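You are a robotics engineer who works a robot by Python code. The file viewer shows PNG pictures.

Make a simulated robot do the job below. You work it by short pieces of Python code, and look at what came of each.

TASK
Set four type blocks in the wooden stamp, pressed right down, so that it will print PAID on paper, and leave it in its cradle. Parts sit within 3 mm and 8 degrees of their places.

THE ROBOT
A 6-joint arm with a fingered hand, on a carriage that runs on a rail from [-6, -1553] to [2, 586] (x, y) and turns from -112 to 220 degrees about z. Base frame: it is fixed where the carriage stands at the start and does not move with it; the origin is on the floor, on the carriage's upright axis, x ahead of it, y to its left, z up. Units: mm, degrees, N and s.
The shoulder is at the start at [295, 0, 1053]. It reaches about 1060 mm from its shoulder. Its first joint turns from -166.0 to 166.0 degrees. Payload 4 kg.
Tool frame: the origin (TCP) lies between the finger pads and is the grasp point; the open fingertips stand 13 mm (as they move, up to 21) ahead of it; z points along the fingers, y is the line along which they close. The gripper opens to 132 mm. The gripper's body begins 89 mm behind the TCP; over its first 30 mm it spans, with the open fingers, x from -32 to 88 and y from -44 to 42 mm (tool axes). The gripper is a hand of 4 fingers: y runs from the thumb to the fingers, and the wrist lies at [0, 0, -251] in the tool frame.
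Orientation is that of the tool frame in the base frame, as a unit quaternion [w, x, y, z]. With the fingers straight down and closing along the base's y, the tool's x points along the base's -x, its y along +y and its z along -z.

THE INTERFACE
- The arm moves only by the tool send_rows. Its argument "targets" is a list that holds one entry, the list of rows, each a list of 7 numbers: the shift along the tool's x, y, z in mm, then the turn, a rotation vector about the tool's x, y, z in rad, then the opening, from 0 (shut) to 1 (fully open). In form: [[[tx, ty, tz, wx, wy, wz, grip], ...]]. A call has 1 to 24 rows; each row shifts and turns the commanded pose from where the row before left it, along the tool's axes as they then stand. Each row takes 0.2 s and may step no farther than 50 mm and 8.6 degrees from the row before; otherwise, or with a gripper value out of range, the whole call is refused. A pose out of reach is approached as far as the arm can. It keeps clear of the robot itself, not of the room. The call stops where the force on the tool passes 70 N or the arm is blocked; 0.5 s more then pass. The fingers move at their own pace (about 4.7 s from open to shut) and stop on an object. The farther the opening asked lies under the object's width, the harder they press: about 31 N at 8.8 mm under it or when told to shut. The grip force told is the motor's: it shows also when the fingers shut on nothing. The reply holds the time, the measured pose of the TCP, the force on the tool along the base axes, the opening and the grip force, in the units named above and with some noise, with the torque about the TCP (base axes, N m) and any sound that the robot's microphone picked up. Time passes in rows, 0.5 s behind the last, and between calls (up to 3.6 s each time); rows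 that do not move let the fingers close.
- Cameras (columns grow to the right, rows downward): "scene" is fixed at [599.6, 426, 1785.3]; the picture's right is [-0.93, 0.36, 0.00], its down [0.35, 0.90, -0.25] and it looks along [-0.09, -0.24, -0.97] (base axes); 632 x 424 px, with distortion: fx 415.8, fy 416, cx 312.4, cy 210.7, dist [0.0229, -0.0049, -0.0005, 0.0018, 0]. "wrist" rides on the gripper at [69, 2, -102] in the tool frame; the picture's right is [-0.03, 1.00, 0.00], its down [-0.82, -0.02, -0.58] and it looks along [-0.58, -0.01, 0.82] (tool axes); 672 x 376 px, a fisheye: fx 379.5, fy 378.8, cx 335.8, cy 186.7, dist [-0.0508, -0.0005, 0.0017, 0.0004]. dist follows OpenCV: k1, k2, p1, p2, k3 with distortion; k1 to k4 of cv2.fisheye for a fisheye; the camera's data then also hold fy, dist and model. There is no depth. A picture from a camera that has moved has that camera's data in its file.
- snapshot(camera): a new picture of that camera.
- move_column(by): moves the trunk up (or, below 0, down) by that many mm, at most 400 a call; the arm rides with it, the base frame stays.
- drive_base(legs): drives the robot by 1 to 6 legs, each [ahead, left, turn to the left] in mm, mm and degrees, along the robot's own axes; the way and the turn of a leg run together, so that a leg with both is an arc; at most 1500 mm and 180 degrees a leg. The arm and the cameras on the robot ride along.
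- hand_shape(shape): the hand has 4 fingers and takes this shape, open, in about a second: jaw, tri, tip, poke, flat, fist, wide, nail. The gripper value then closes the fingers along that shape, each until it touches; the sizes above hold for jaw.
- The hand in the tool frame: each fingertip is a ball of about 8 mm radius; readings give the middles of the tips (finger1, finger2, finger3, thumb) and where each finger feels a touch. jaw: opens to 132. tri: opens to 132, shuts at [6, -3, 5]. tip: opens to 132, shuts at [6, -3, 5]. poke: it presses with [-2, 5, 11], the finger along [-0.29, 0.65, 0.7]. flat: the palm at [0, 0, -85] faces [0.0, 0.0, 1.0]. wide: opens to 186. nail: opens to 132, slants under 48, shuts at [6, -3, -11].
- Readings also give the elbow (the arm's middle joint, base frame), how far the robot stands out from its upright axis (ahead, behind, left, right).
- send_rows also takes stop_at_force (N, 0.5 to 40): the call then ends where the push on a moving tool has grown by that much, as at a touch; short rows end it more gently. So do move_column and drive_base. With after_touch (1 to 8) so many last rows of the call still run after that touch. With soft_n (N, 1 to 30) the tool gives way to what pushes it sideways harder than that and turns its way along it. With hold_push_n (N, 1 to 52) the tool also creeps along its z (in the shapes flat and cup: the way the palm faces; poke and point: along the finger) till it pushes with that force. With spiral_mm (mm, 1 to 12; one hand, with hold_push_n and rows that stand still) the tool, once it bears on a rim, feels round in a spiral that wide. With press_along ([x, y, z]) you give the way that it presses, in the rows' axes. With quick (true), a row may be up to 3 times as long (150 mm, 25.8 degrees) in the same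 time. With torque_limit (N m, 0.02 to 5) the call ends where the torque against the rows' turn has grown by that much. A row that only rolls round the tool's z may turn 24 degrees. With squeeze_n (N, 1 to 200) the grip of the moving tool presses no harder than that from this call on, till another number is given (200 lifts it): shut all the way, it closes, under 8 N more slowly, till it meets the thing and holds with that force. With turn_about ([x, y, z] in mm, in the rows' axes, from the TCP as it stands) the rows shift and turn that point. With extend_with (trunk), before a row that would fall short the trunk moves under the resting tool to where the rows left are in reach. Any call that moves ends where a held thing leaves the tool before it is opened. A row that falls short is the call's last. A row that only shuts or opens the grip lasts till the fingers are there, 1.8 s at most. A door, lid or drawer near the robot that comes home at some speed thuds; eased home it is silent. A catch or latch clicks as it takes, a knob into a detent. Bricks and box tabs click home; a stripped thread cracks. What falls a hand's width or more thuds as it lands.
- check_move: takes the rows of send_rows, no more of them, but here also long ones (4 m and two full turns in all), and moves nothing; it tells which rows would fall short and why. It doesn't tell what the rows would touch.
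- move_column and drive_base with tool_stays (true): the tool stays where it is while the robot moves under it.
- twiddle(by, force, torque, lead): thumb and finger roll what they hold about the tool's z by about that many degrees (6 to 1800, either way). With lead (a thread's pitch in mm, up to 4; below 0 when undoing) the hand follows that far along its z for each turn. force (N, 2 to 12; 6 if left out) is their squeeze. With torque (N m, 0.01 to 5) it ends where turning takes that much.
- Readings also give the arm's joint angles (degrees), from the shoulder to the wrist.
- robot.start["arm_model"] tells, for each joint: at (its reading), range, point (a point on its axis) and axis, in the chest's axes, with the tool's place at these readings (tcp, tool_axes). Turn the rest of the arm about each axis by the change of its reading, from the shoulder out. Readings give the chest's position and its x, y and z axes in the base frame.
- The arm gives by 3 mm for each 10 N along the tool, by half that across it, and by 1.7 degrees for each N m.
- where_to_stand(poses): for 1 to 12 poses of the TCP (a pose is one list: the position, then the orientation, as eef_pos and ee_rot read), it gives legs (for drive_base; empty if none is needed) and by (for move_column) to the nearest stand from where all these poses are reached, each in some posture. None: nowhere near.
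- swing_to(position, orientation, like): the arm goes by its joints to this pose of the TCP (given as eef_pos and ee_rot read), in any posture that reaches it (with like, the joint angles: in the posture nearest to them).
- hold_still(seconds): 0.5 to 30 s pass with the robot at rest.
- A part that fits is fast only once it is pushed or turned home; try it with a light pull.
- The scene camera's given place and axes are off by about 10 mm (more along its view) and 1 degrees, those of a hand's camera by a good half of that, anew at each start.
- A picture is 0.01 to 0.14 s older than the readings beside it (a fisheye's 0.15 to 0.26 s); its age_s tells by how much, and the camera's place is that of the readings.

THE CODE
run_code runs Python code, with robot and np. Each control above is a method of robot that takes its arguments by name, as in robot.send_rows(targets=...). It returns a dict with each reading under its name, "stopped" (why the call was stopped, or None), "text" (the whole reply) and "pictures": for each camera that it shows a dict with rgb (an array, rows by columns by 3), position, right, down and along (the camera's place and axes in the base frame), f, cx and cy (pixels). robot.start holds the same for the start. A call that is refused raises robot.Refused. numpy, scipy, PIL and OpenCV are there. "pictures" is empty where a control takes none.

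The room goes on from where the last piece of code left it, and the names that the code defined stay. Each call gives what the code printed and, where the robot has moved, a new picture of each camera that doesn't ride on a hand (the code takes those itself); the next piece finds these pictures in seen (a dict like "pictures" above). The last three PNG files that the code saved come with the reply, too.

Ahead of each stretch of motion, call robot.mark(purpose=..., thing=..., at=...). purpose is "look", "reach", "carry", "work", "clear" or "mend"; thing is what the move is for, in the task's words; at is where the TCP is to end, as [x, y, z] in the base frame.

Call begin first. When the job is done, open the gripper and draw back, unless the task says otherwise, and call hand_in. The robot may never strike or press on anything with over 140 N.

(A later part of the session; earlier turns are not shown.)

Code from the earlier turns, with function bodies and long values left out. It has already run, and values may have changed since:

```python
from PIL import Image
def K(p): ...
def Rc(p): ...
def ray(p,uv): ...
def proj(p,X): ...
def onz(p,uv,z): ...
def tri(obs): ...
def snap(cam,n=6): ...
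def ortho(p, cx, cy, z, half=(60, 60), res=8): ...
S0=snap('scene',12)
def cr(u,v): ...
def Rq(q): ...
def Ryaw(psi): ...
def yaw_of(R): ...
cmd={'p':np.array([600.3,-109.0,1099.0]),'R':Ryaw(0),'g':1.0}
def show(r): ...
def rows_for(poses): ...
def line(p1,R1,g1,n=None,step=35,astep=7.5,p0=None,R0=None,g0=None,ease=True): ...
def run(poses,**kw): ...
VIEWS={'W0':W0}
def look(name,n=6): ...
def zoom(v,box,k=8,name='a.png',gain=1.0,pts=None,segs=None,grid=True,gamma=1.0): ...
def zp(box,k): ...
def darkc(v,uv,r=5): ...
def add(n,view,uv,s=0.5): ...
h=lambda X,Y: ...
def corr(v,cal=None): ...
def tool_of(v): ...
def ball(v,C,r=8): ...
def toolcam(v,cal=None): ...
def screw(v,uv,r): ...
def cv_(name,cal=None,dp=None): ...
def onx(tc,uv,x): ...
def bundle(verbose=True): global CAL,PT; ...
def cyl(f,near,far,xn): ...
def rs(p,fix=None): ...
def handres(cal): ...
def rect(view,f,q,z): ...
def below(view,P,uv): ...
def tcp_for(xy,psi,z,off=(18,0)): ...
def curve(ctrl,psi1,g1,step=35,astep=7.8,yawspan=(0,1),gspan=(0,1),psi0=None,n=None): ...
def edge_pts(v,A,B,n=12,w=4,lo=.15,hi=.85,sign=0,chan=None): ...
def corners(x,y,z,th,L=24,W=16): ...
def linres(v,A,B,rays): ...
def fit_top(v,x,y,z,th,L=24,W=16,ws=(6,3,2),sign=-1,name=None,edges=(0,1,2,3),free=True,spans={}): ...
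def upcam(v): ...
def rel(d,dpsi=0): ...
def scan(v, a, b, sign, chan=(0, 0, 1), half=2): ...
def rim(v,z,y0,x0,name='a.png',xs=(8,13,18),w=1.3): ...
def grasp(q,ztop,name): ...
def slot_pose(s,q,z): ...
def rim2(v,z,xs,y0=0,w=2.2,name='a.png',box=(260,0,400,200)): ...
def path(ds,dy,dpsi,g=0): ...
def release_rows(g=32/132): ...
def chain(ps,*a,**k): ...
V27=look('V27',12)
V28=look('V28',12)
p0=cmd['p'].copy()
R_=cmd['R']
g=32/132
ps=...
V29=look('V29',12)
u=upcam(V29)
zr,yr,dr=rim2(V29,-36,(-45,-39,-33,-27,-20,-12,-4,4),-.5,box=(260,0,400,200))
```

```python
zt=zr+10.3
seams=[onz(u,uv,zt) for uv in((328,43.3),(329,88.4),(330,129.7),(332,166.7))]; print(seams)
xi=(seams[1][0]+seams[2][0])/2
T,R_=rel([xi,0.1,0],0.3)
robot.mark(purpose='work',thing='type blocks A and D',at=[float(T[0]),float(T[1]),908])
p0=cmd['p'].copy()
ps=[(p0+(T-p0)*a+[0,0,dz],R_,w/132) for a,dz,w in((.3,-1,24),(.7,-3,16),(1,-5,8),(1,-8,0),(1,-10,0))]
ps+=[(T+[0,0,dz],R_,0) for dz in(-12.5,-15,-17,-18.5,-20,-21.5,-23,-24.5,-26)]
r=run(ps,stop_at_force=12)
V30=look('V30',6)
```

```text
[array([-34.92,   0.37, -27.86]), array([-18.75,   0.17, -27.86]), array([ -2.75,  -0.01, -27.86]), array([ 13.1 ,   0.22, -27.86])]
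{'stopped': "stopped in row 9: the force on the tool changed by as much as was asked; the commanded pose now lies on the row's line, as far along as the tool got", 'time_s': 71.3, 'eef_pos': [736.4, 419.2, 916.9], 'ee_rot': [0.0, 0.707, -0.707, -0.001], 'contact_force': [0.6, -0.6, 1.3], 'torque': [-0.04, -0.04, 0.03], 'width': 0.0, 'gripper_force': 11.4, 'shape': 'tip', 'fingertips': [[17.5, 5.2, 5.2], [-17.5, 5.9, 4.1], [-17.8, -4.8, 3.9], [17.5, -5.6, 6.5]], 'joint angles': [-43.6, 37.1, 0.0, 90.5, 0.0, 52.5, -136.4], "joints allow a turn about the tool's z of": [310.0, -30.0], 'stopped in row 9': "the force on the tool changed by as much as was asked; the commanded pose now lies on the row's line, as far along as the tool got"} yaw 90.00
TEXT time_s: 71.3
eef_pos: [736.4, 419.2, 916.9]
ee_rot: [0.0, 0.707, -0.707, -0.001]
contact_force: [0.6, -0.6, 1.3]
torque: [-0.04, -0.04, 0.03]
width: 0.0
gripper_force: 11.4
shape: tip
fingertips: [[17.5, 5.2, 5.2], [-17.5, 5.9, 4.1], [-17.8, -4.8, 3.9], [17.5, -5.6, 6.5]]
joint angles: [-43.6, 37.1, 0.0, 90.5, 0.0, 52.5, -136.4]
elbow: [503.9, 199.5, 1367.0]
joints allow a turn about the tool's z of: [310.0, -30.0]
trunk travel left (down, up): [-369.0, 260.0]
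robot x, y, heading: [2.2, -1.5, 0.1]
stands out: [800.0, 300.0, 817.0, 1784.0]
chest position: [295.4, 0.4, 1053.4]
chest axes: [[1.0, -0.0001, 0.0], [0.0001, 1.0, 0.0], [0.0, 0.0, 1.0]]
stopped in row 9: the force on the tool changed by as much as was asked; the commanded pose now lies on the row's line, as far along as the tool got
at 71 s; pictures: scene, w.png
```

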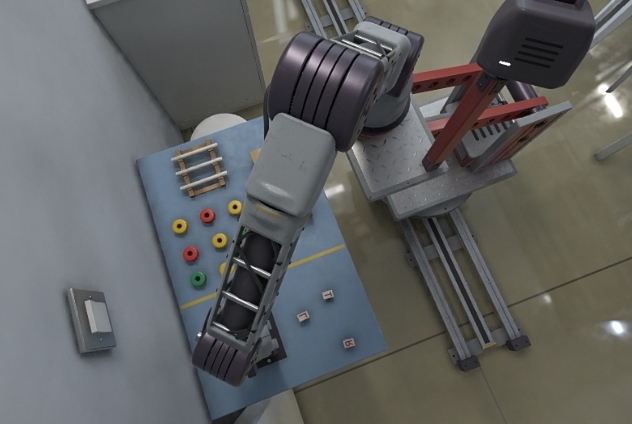

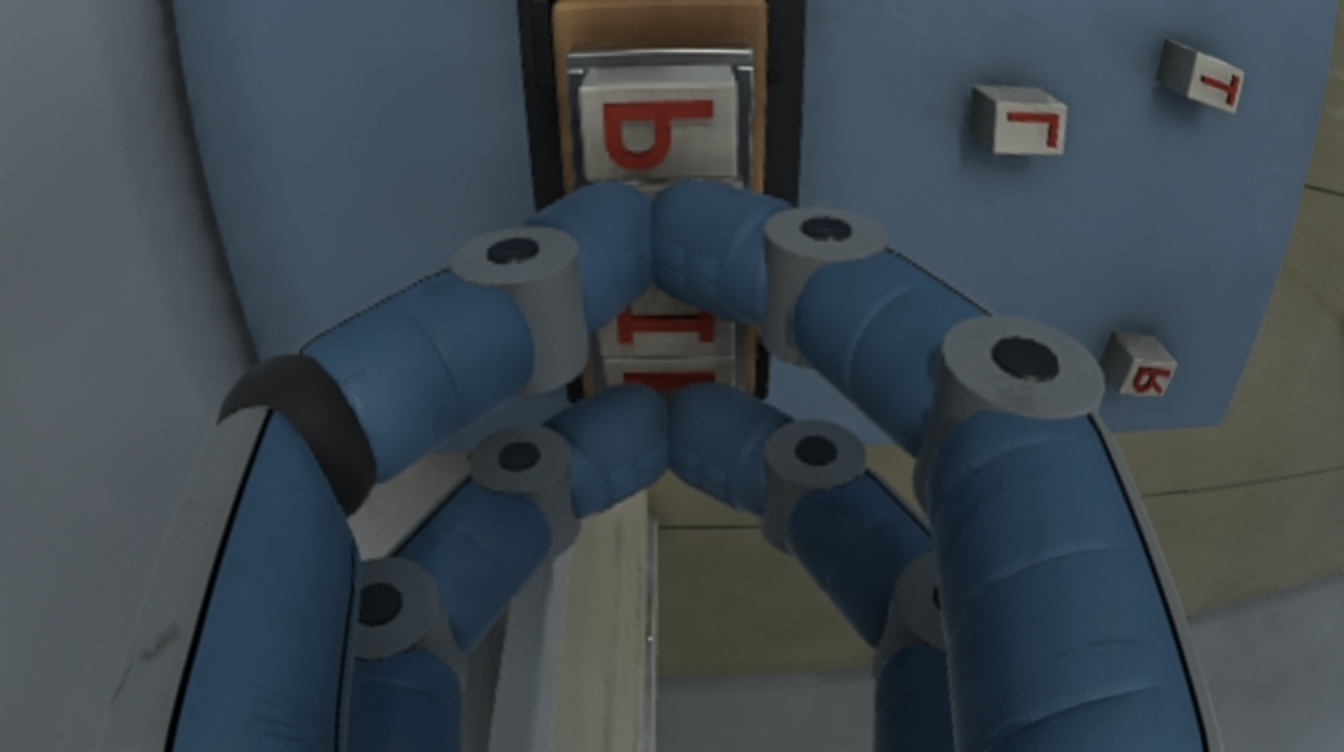

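```python
zr,yr,dr=rim2(V30,-27,(-38,-35,-32,-29,-26),0); u=upcam(V30)
qp=fit_top(u,-30,yr,zr+10.3,-90,ws=(5,3,2))
cmd['p']=np.array([735.6,419.6,916.4]); cmd['R']=Ryaw(89.9)
dx=qp[0]+16; print(dx,zr)
assert -18<dx<-11
T,R_=rel([dx,yr*0.5,0],0); p0=cmd['p'].copy()
robot.mark(purpose='work',thing='type blocks P and I',at=[float(T[0]),float(T[1]),910])
ps=[(p0+(T-p0)*a+[0,0,dz],R_,0) for a,dz in((.15,2.5),(.45,3.5),(.75,3),(.97,1.5))]
ps+=[(T+[0,0,dz],R_,0) for dz in(-1,-2.5,-3.7,-4.9,-6,-7,-8,-9,-10,-11)]
r=run(ps,stop_at_force=12)
V31=look('V31',6)
```

```text
[[-38.   -35.   -32.   -29.   -26.  ]
 [  0.9    0.92   0.97   0.86   0.81]
 [ 30.61  30.9   30.91  30.8   30.75]]
rim z -29.40  Y at pinch 0.78  dir -0.45
fit x,y,th,L,W [-30.05   0.72 -90.4   24.06  15.6 ] med res 0.19
-14.052099312433015 -29.40237691496891
{'stopped': "stopped in row 11: the force on the tool changed by as much as was asked; the commanded pose now lies on the row's line, as far along as the tool got", 'time_s': 74.0, 'eef_pos': [736.7, 405.2, 916.9], 'ee_rot': [0.001, 0.707, -0.707, 0.0], 'contact_force': [-0.1, -0.3, 3.4], 'torque': [-0.06, -0.01, -0.01], 'width': 0.0, 'gripper_force': 11.6, 'shape': 'tip', 'fingertips': [[18.2, 5.9, 4.9], [-17.5, 5.7, 2.7], [-17.8, -4.4, 3.5], [18.1, -3.6, 4.9]], 'joint angles': [-42.6, 36.0, 0.0, 92.6, -0.1, 51.5, -137.3], "joints allow a turn about the tool's z of": [310.0, -30.0], 'stopped in row 11': "the force on the tool changed by as much as was asked; the commanded pose now lies on the row's line, as far along as the tool got"} yaw 90.00
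TEXT time_s: 74.0
eef_pos: [736.7, 405.2, 916.9]
ee_rot: [0.001, 0.707, -0.707, 0.0]
contact_force: [-0.1, -0.3, 3.4]
torque: [-0.06, -0.01, -0.01]
width: 0.0
gripper_force: 11.6
shape: tip
fingertips: [[18.2, 5.9, 4.9], [-17.5, 5.7, 2.7], [-17.8, -4.4, 3.5], [18.1, -3.6, 4.9]]
joint angles: [-42.6, 36.0, 0.0, 92.6, -0.1, 51.5, -137.3]
elbow: [502.4, 191.4, 1371.9]
joints allow a turn about the tool's z of: [310.0, -30.0]
trunk travel left (down, up): [-369.0, 260.0]
robot x, y, heading: [2.2, -1.5, 0.1]
stands out: [800.0, 300.0, 817.0, 1784.0]
chest position: [295.3, 0.4, 1053.4]
chest axes: [[1.0, 0.0, 0.0001], [0.0, 1.0, 0.0], [-0.0001, 0.0, 1.0]]
stopped in row 11: the force on the tool changed by as much as was asked; the commanded pose now lies on the row's line, as far along as the tool got
at 74 s; pictures: scene, a.png, w.png
```

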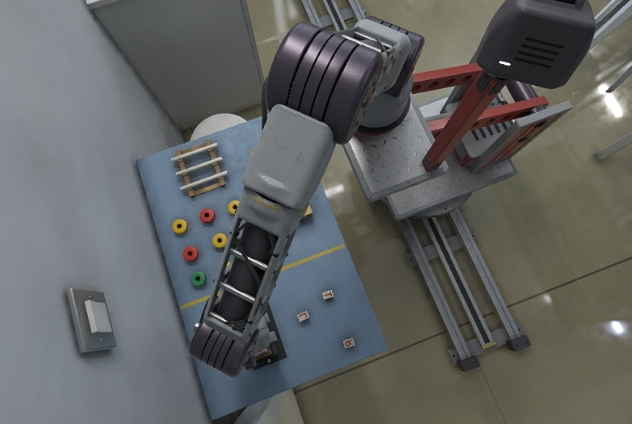

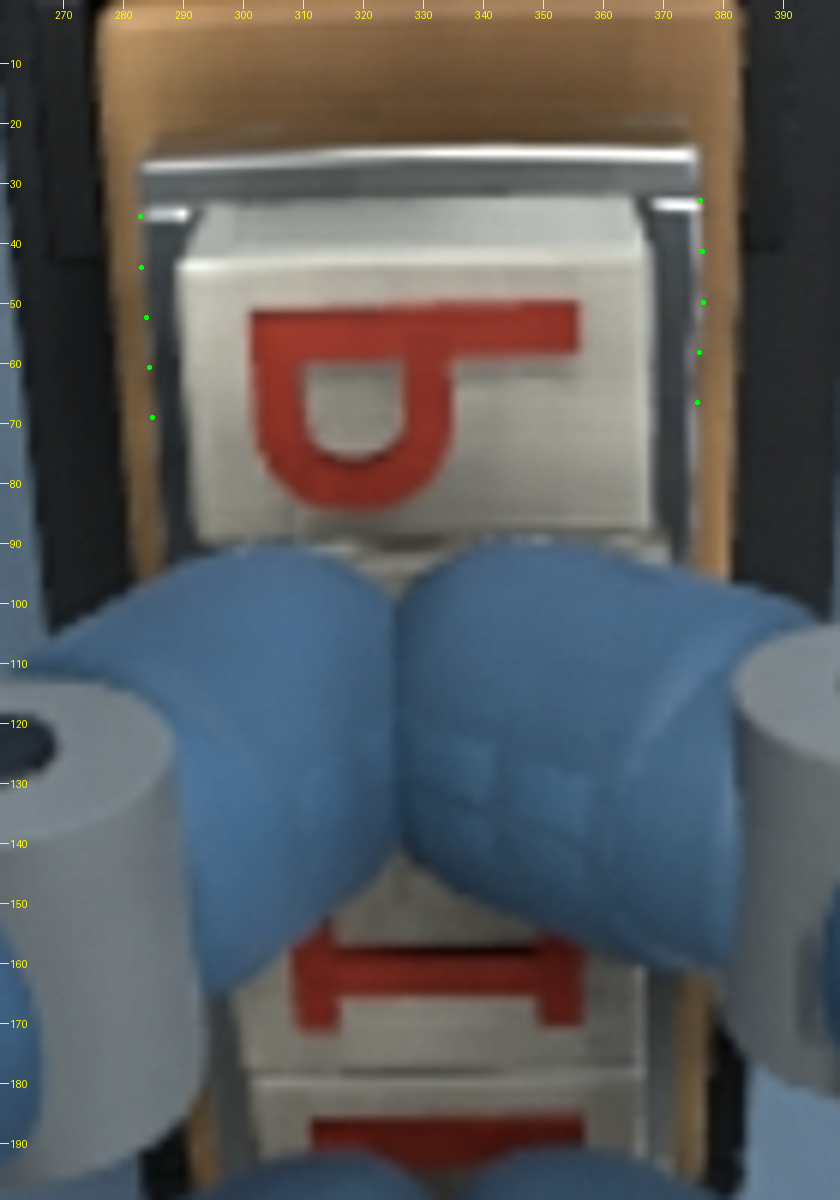

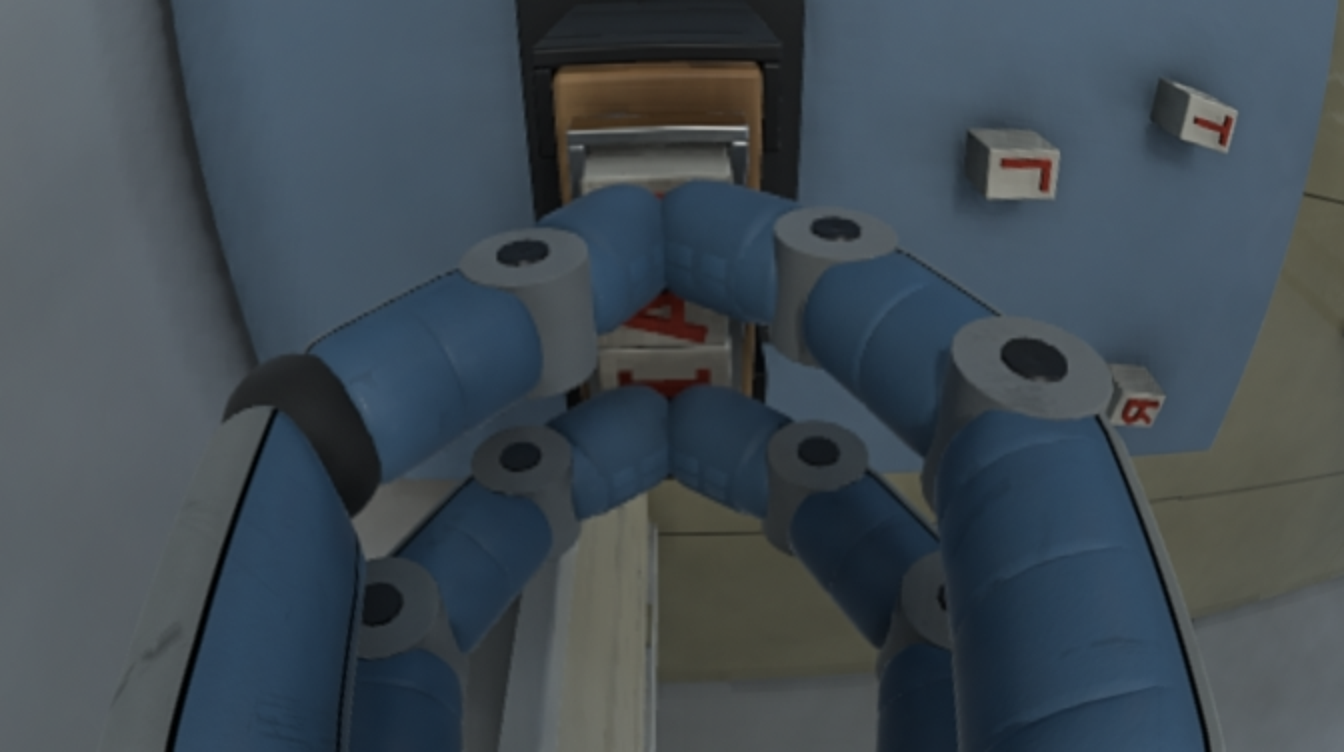

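```python
cmd['p']=np.array([735.8,405.6,916.4]); cmd['R']=Ryaw(89.9); cmd['g']=0
T=np.array([690,315,990.])
robot.mark(purpose='clear',thing='wooden stamp',at=T.tolist())
ps=curve([cmd['p']+[0,0,65],T],89.9,1.0,step=22,gspan=(.18,1))
r=run(ps+[ps[-1]],squeeze_n=200)
V32=look('V32',16); S2=snap('scene',12); VIEWS['S2']=S2
c_=proj(cv_('V32'),[736.5,414.5,890])[0].astype(int)
zoom(V32,(c_[0]-70,c_[1]-70,c_[0]+70,c_[1]+60),8,'a.png',1.4)
o0=ortho(corr(S0),660,410,817,(130,130),3); o2=ortho(corr(S2),660,410,817,(130,130),3)
Image.fromarray(np.clip(np.hstack([o0,o2])*1.3,0,255).astype(np.uint8)).save('b.png')
o=ortho(cv_('V32'),736.5,414.5,899,(28,50),8)
Image.fromarray(np.clip(np.vstack([o,o[:,::-1]])*1.4,0,255).astype(np.uint8)).save('c.png')
```

```text
{'stopped': None, 'time_s': 76.5, 'eef_pos': [690.0, 317.4, 989.9], 'ee_rot': [0.001, 0.707, -0.707, -0.001], 'contact_force': [-1.3, 1.0, -0.1], 'torque': [0.01, 0.02, -0.01], 'width': 56.2, 'gripper_force': 0.0, 'shape': 'tip', 'fingertips': [[18.0, 35.6, 5.0], [-18.4, 35.5, 5.2], [-18.1, -34.4, 4.4], [18.3, -37.2, 5.8]], 'joint angles': [-38.7, 20.1, 0.0, 107.1, 0.1, 52.8, -141.3], "joints allow a turn about the tool's z of": [310.0, -30.0]} yaw 90.00
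at 77 s; pictures: scene, a.png, b.png, c.png
```

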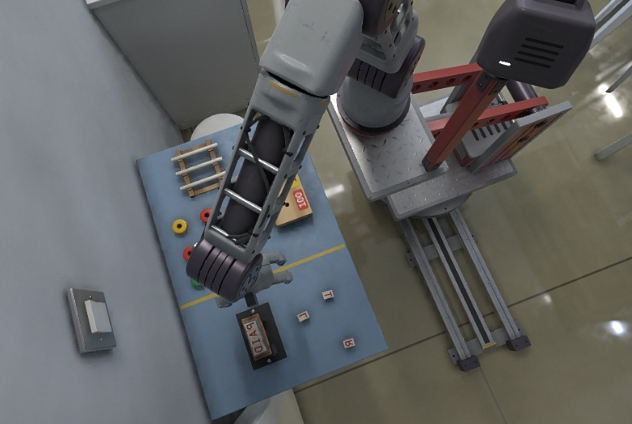

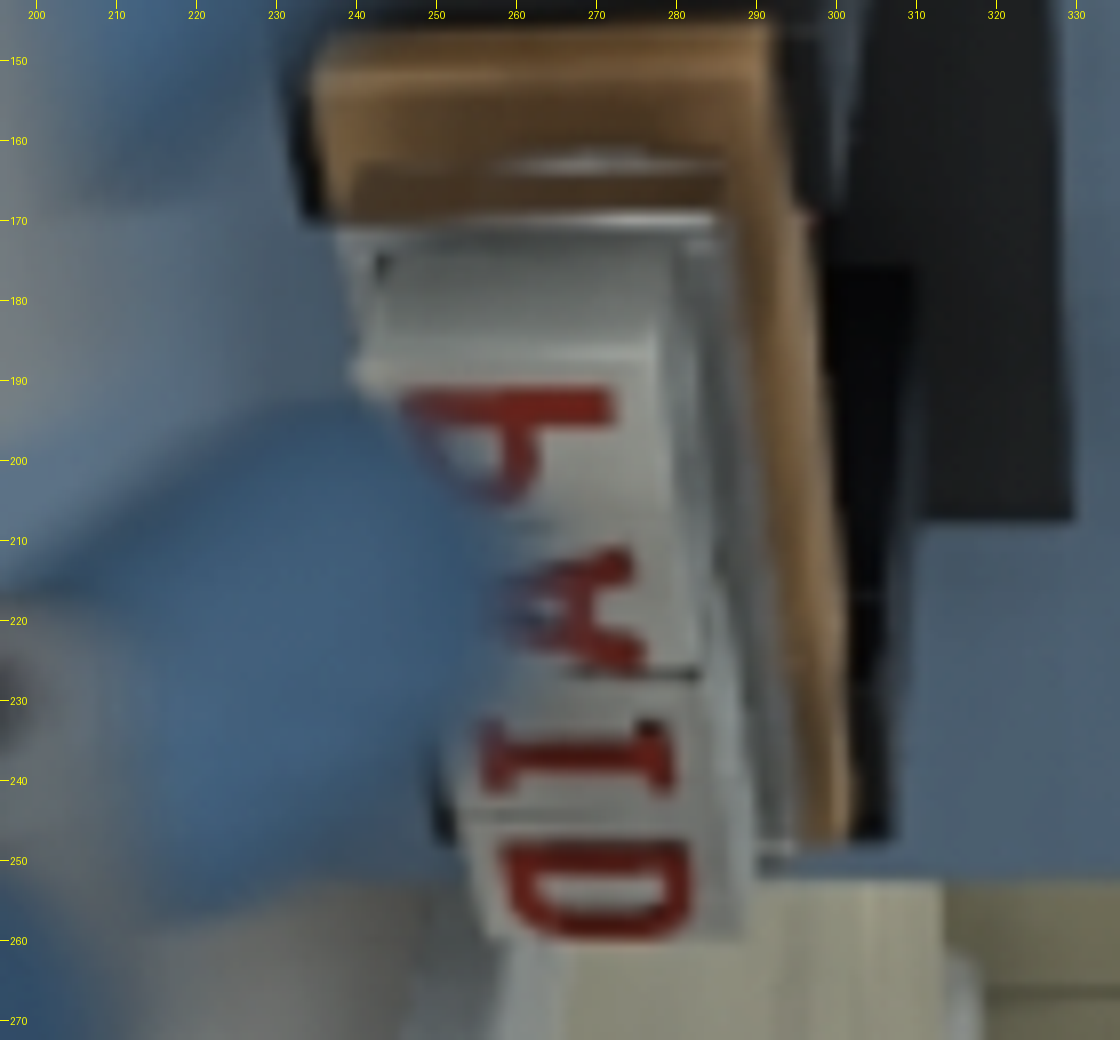

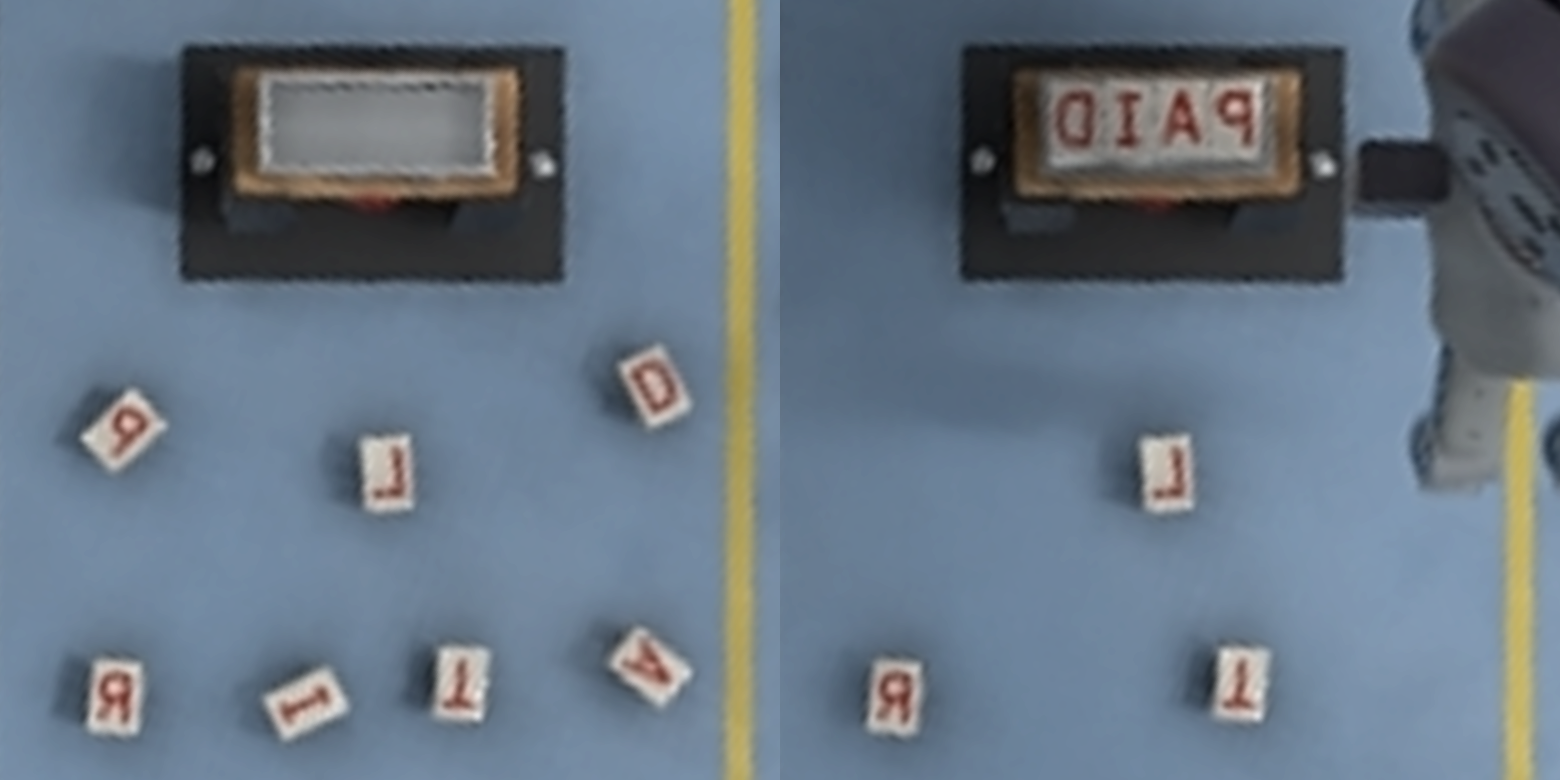

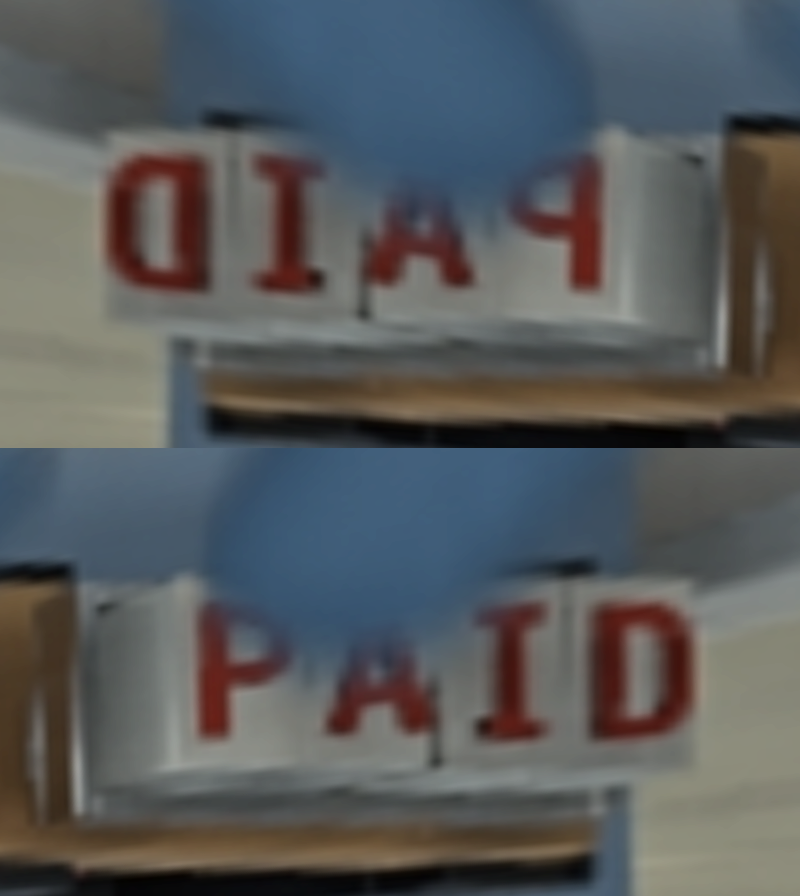

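```python
V33=look('V33',16)
zoom(V33,(c_[0]-70,c_[1]-70,c_[0]+70,c_[1]+60),8,'a.png',1.4)
o=ortho(cv_('V33'),736.5,416,899,(28,50),8)
Image.fromarray(np.clip(np.vstack([o,o[:,::-1]])*1.4,0,255).astype(np.uint8)).save('c.png')
```

```text
at 78 s; pictures: w.png, a.png, c.png
```

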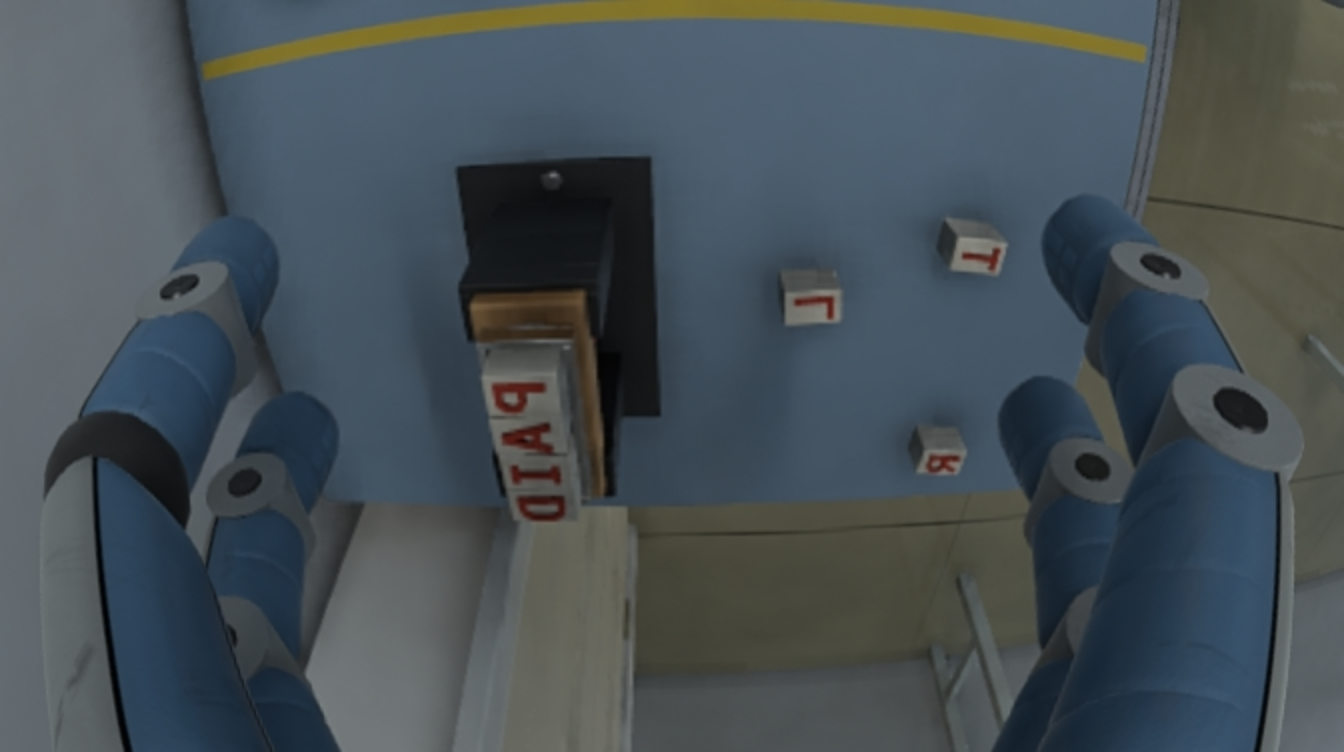

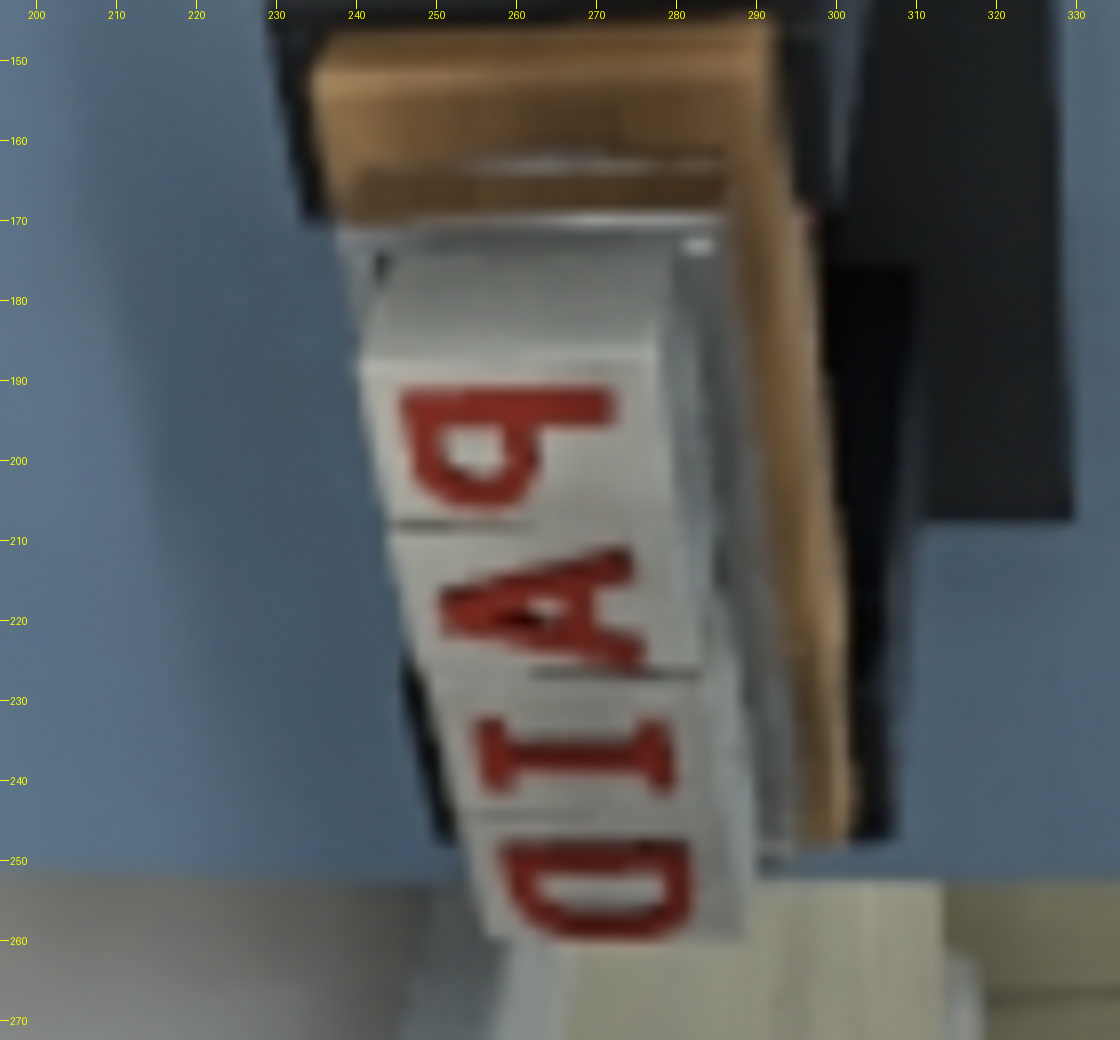

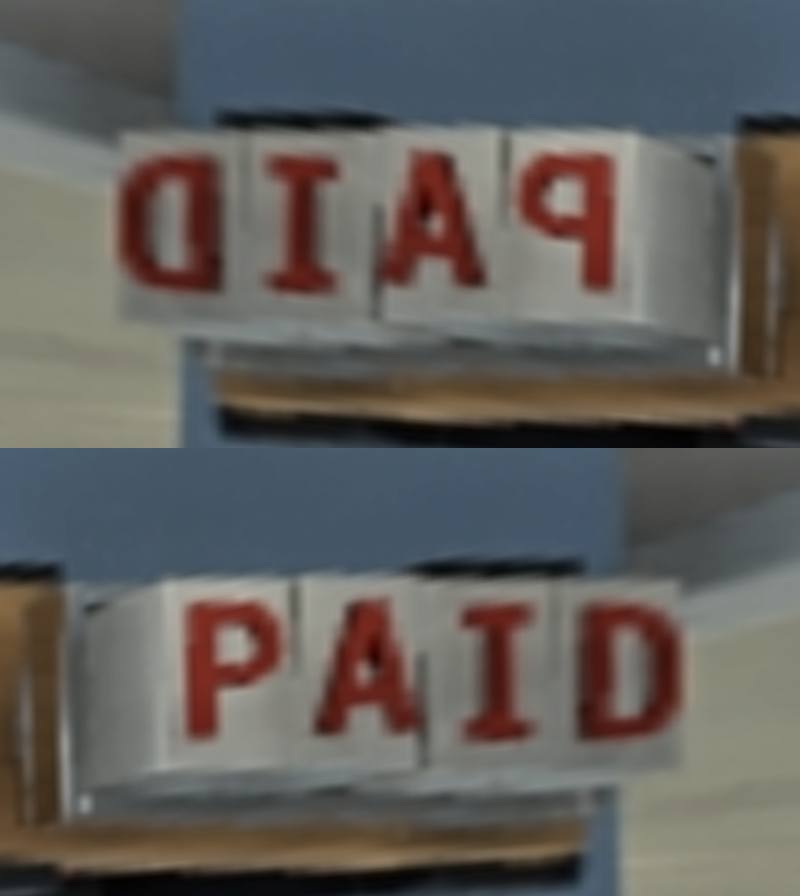

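Request:
hand_in()

```text
Handed in.
```

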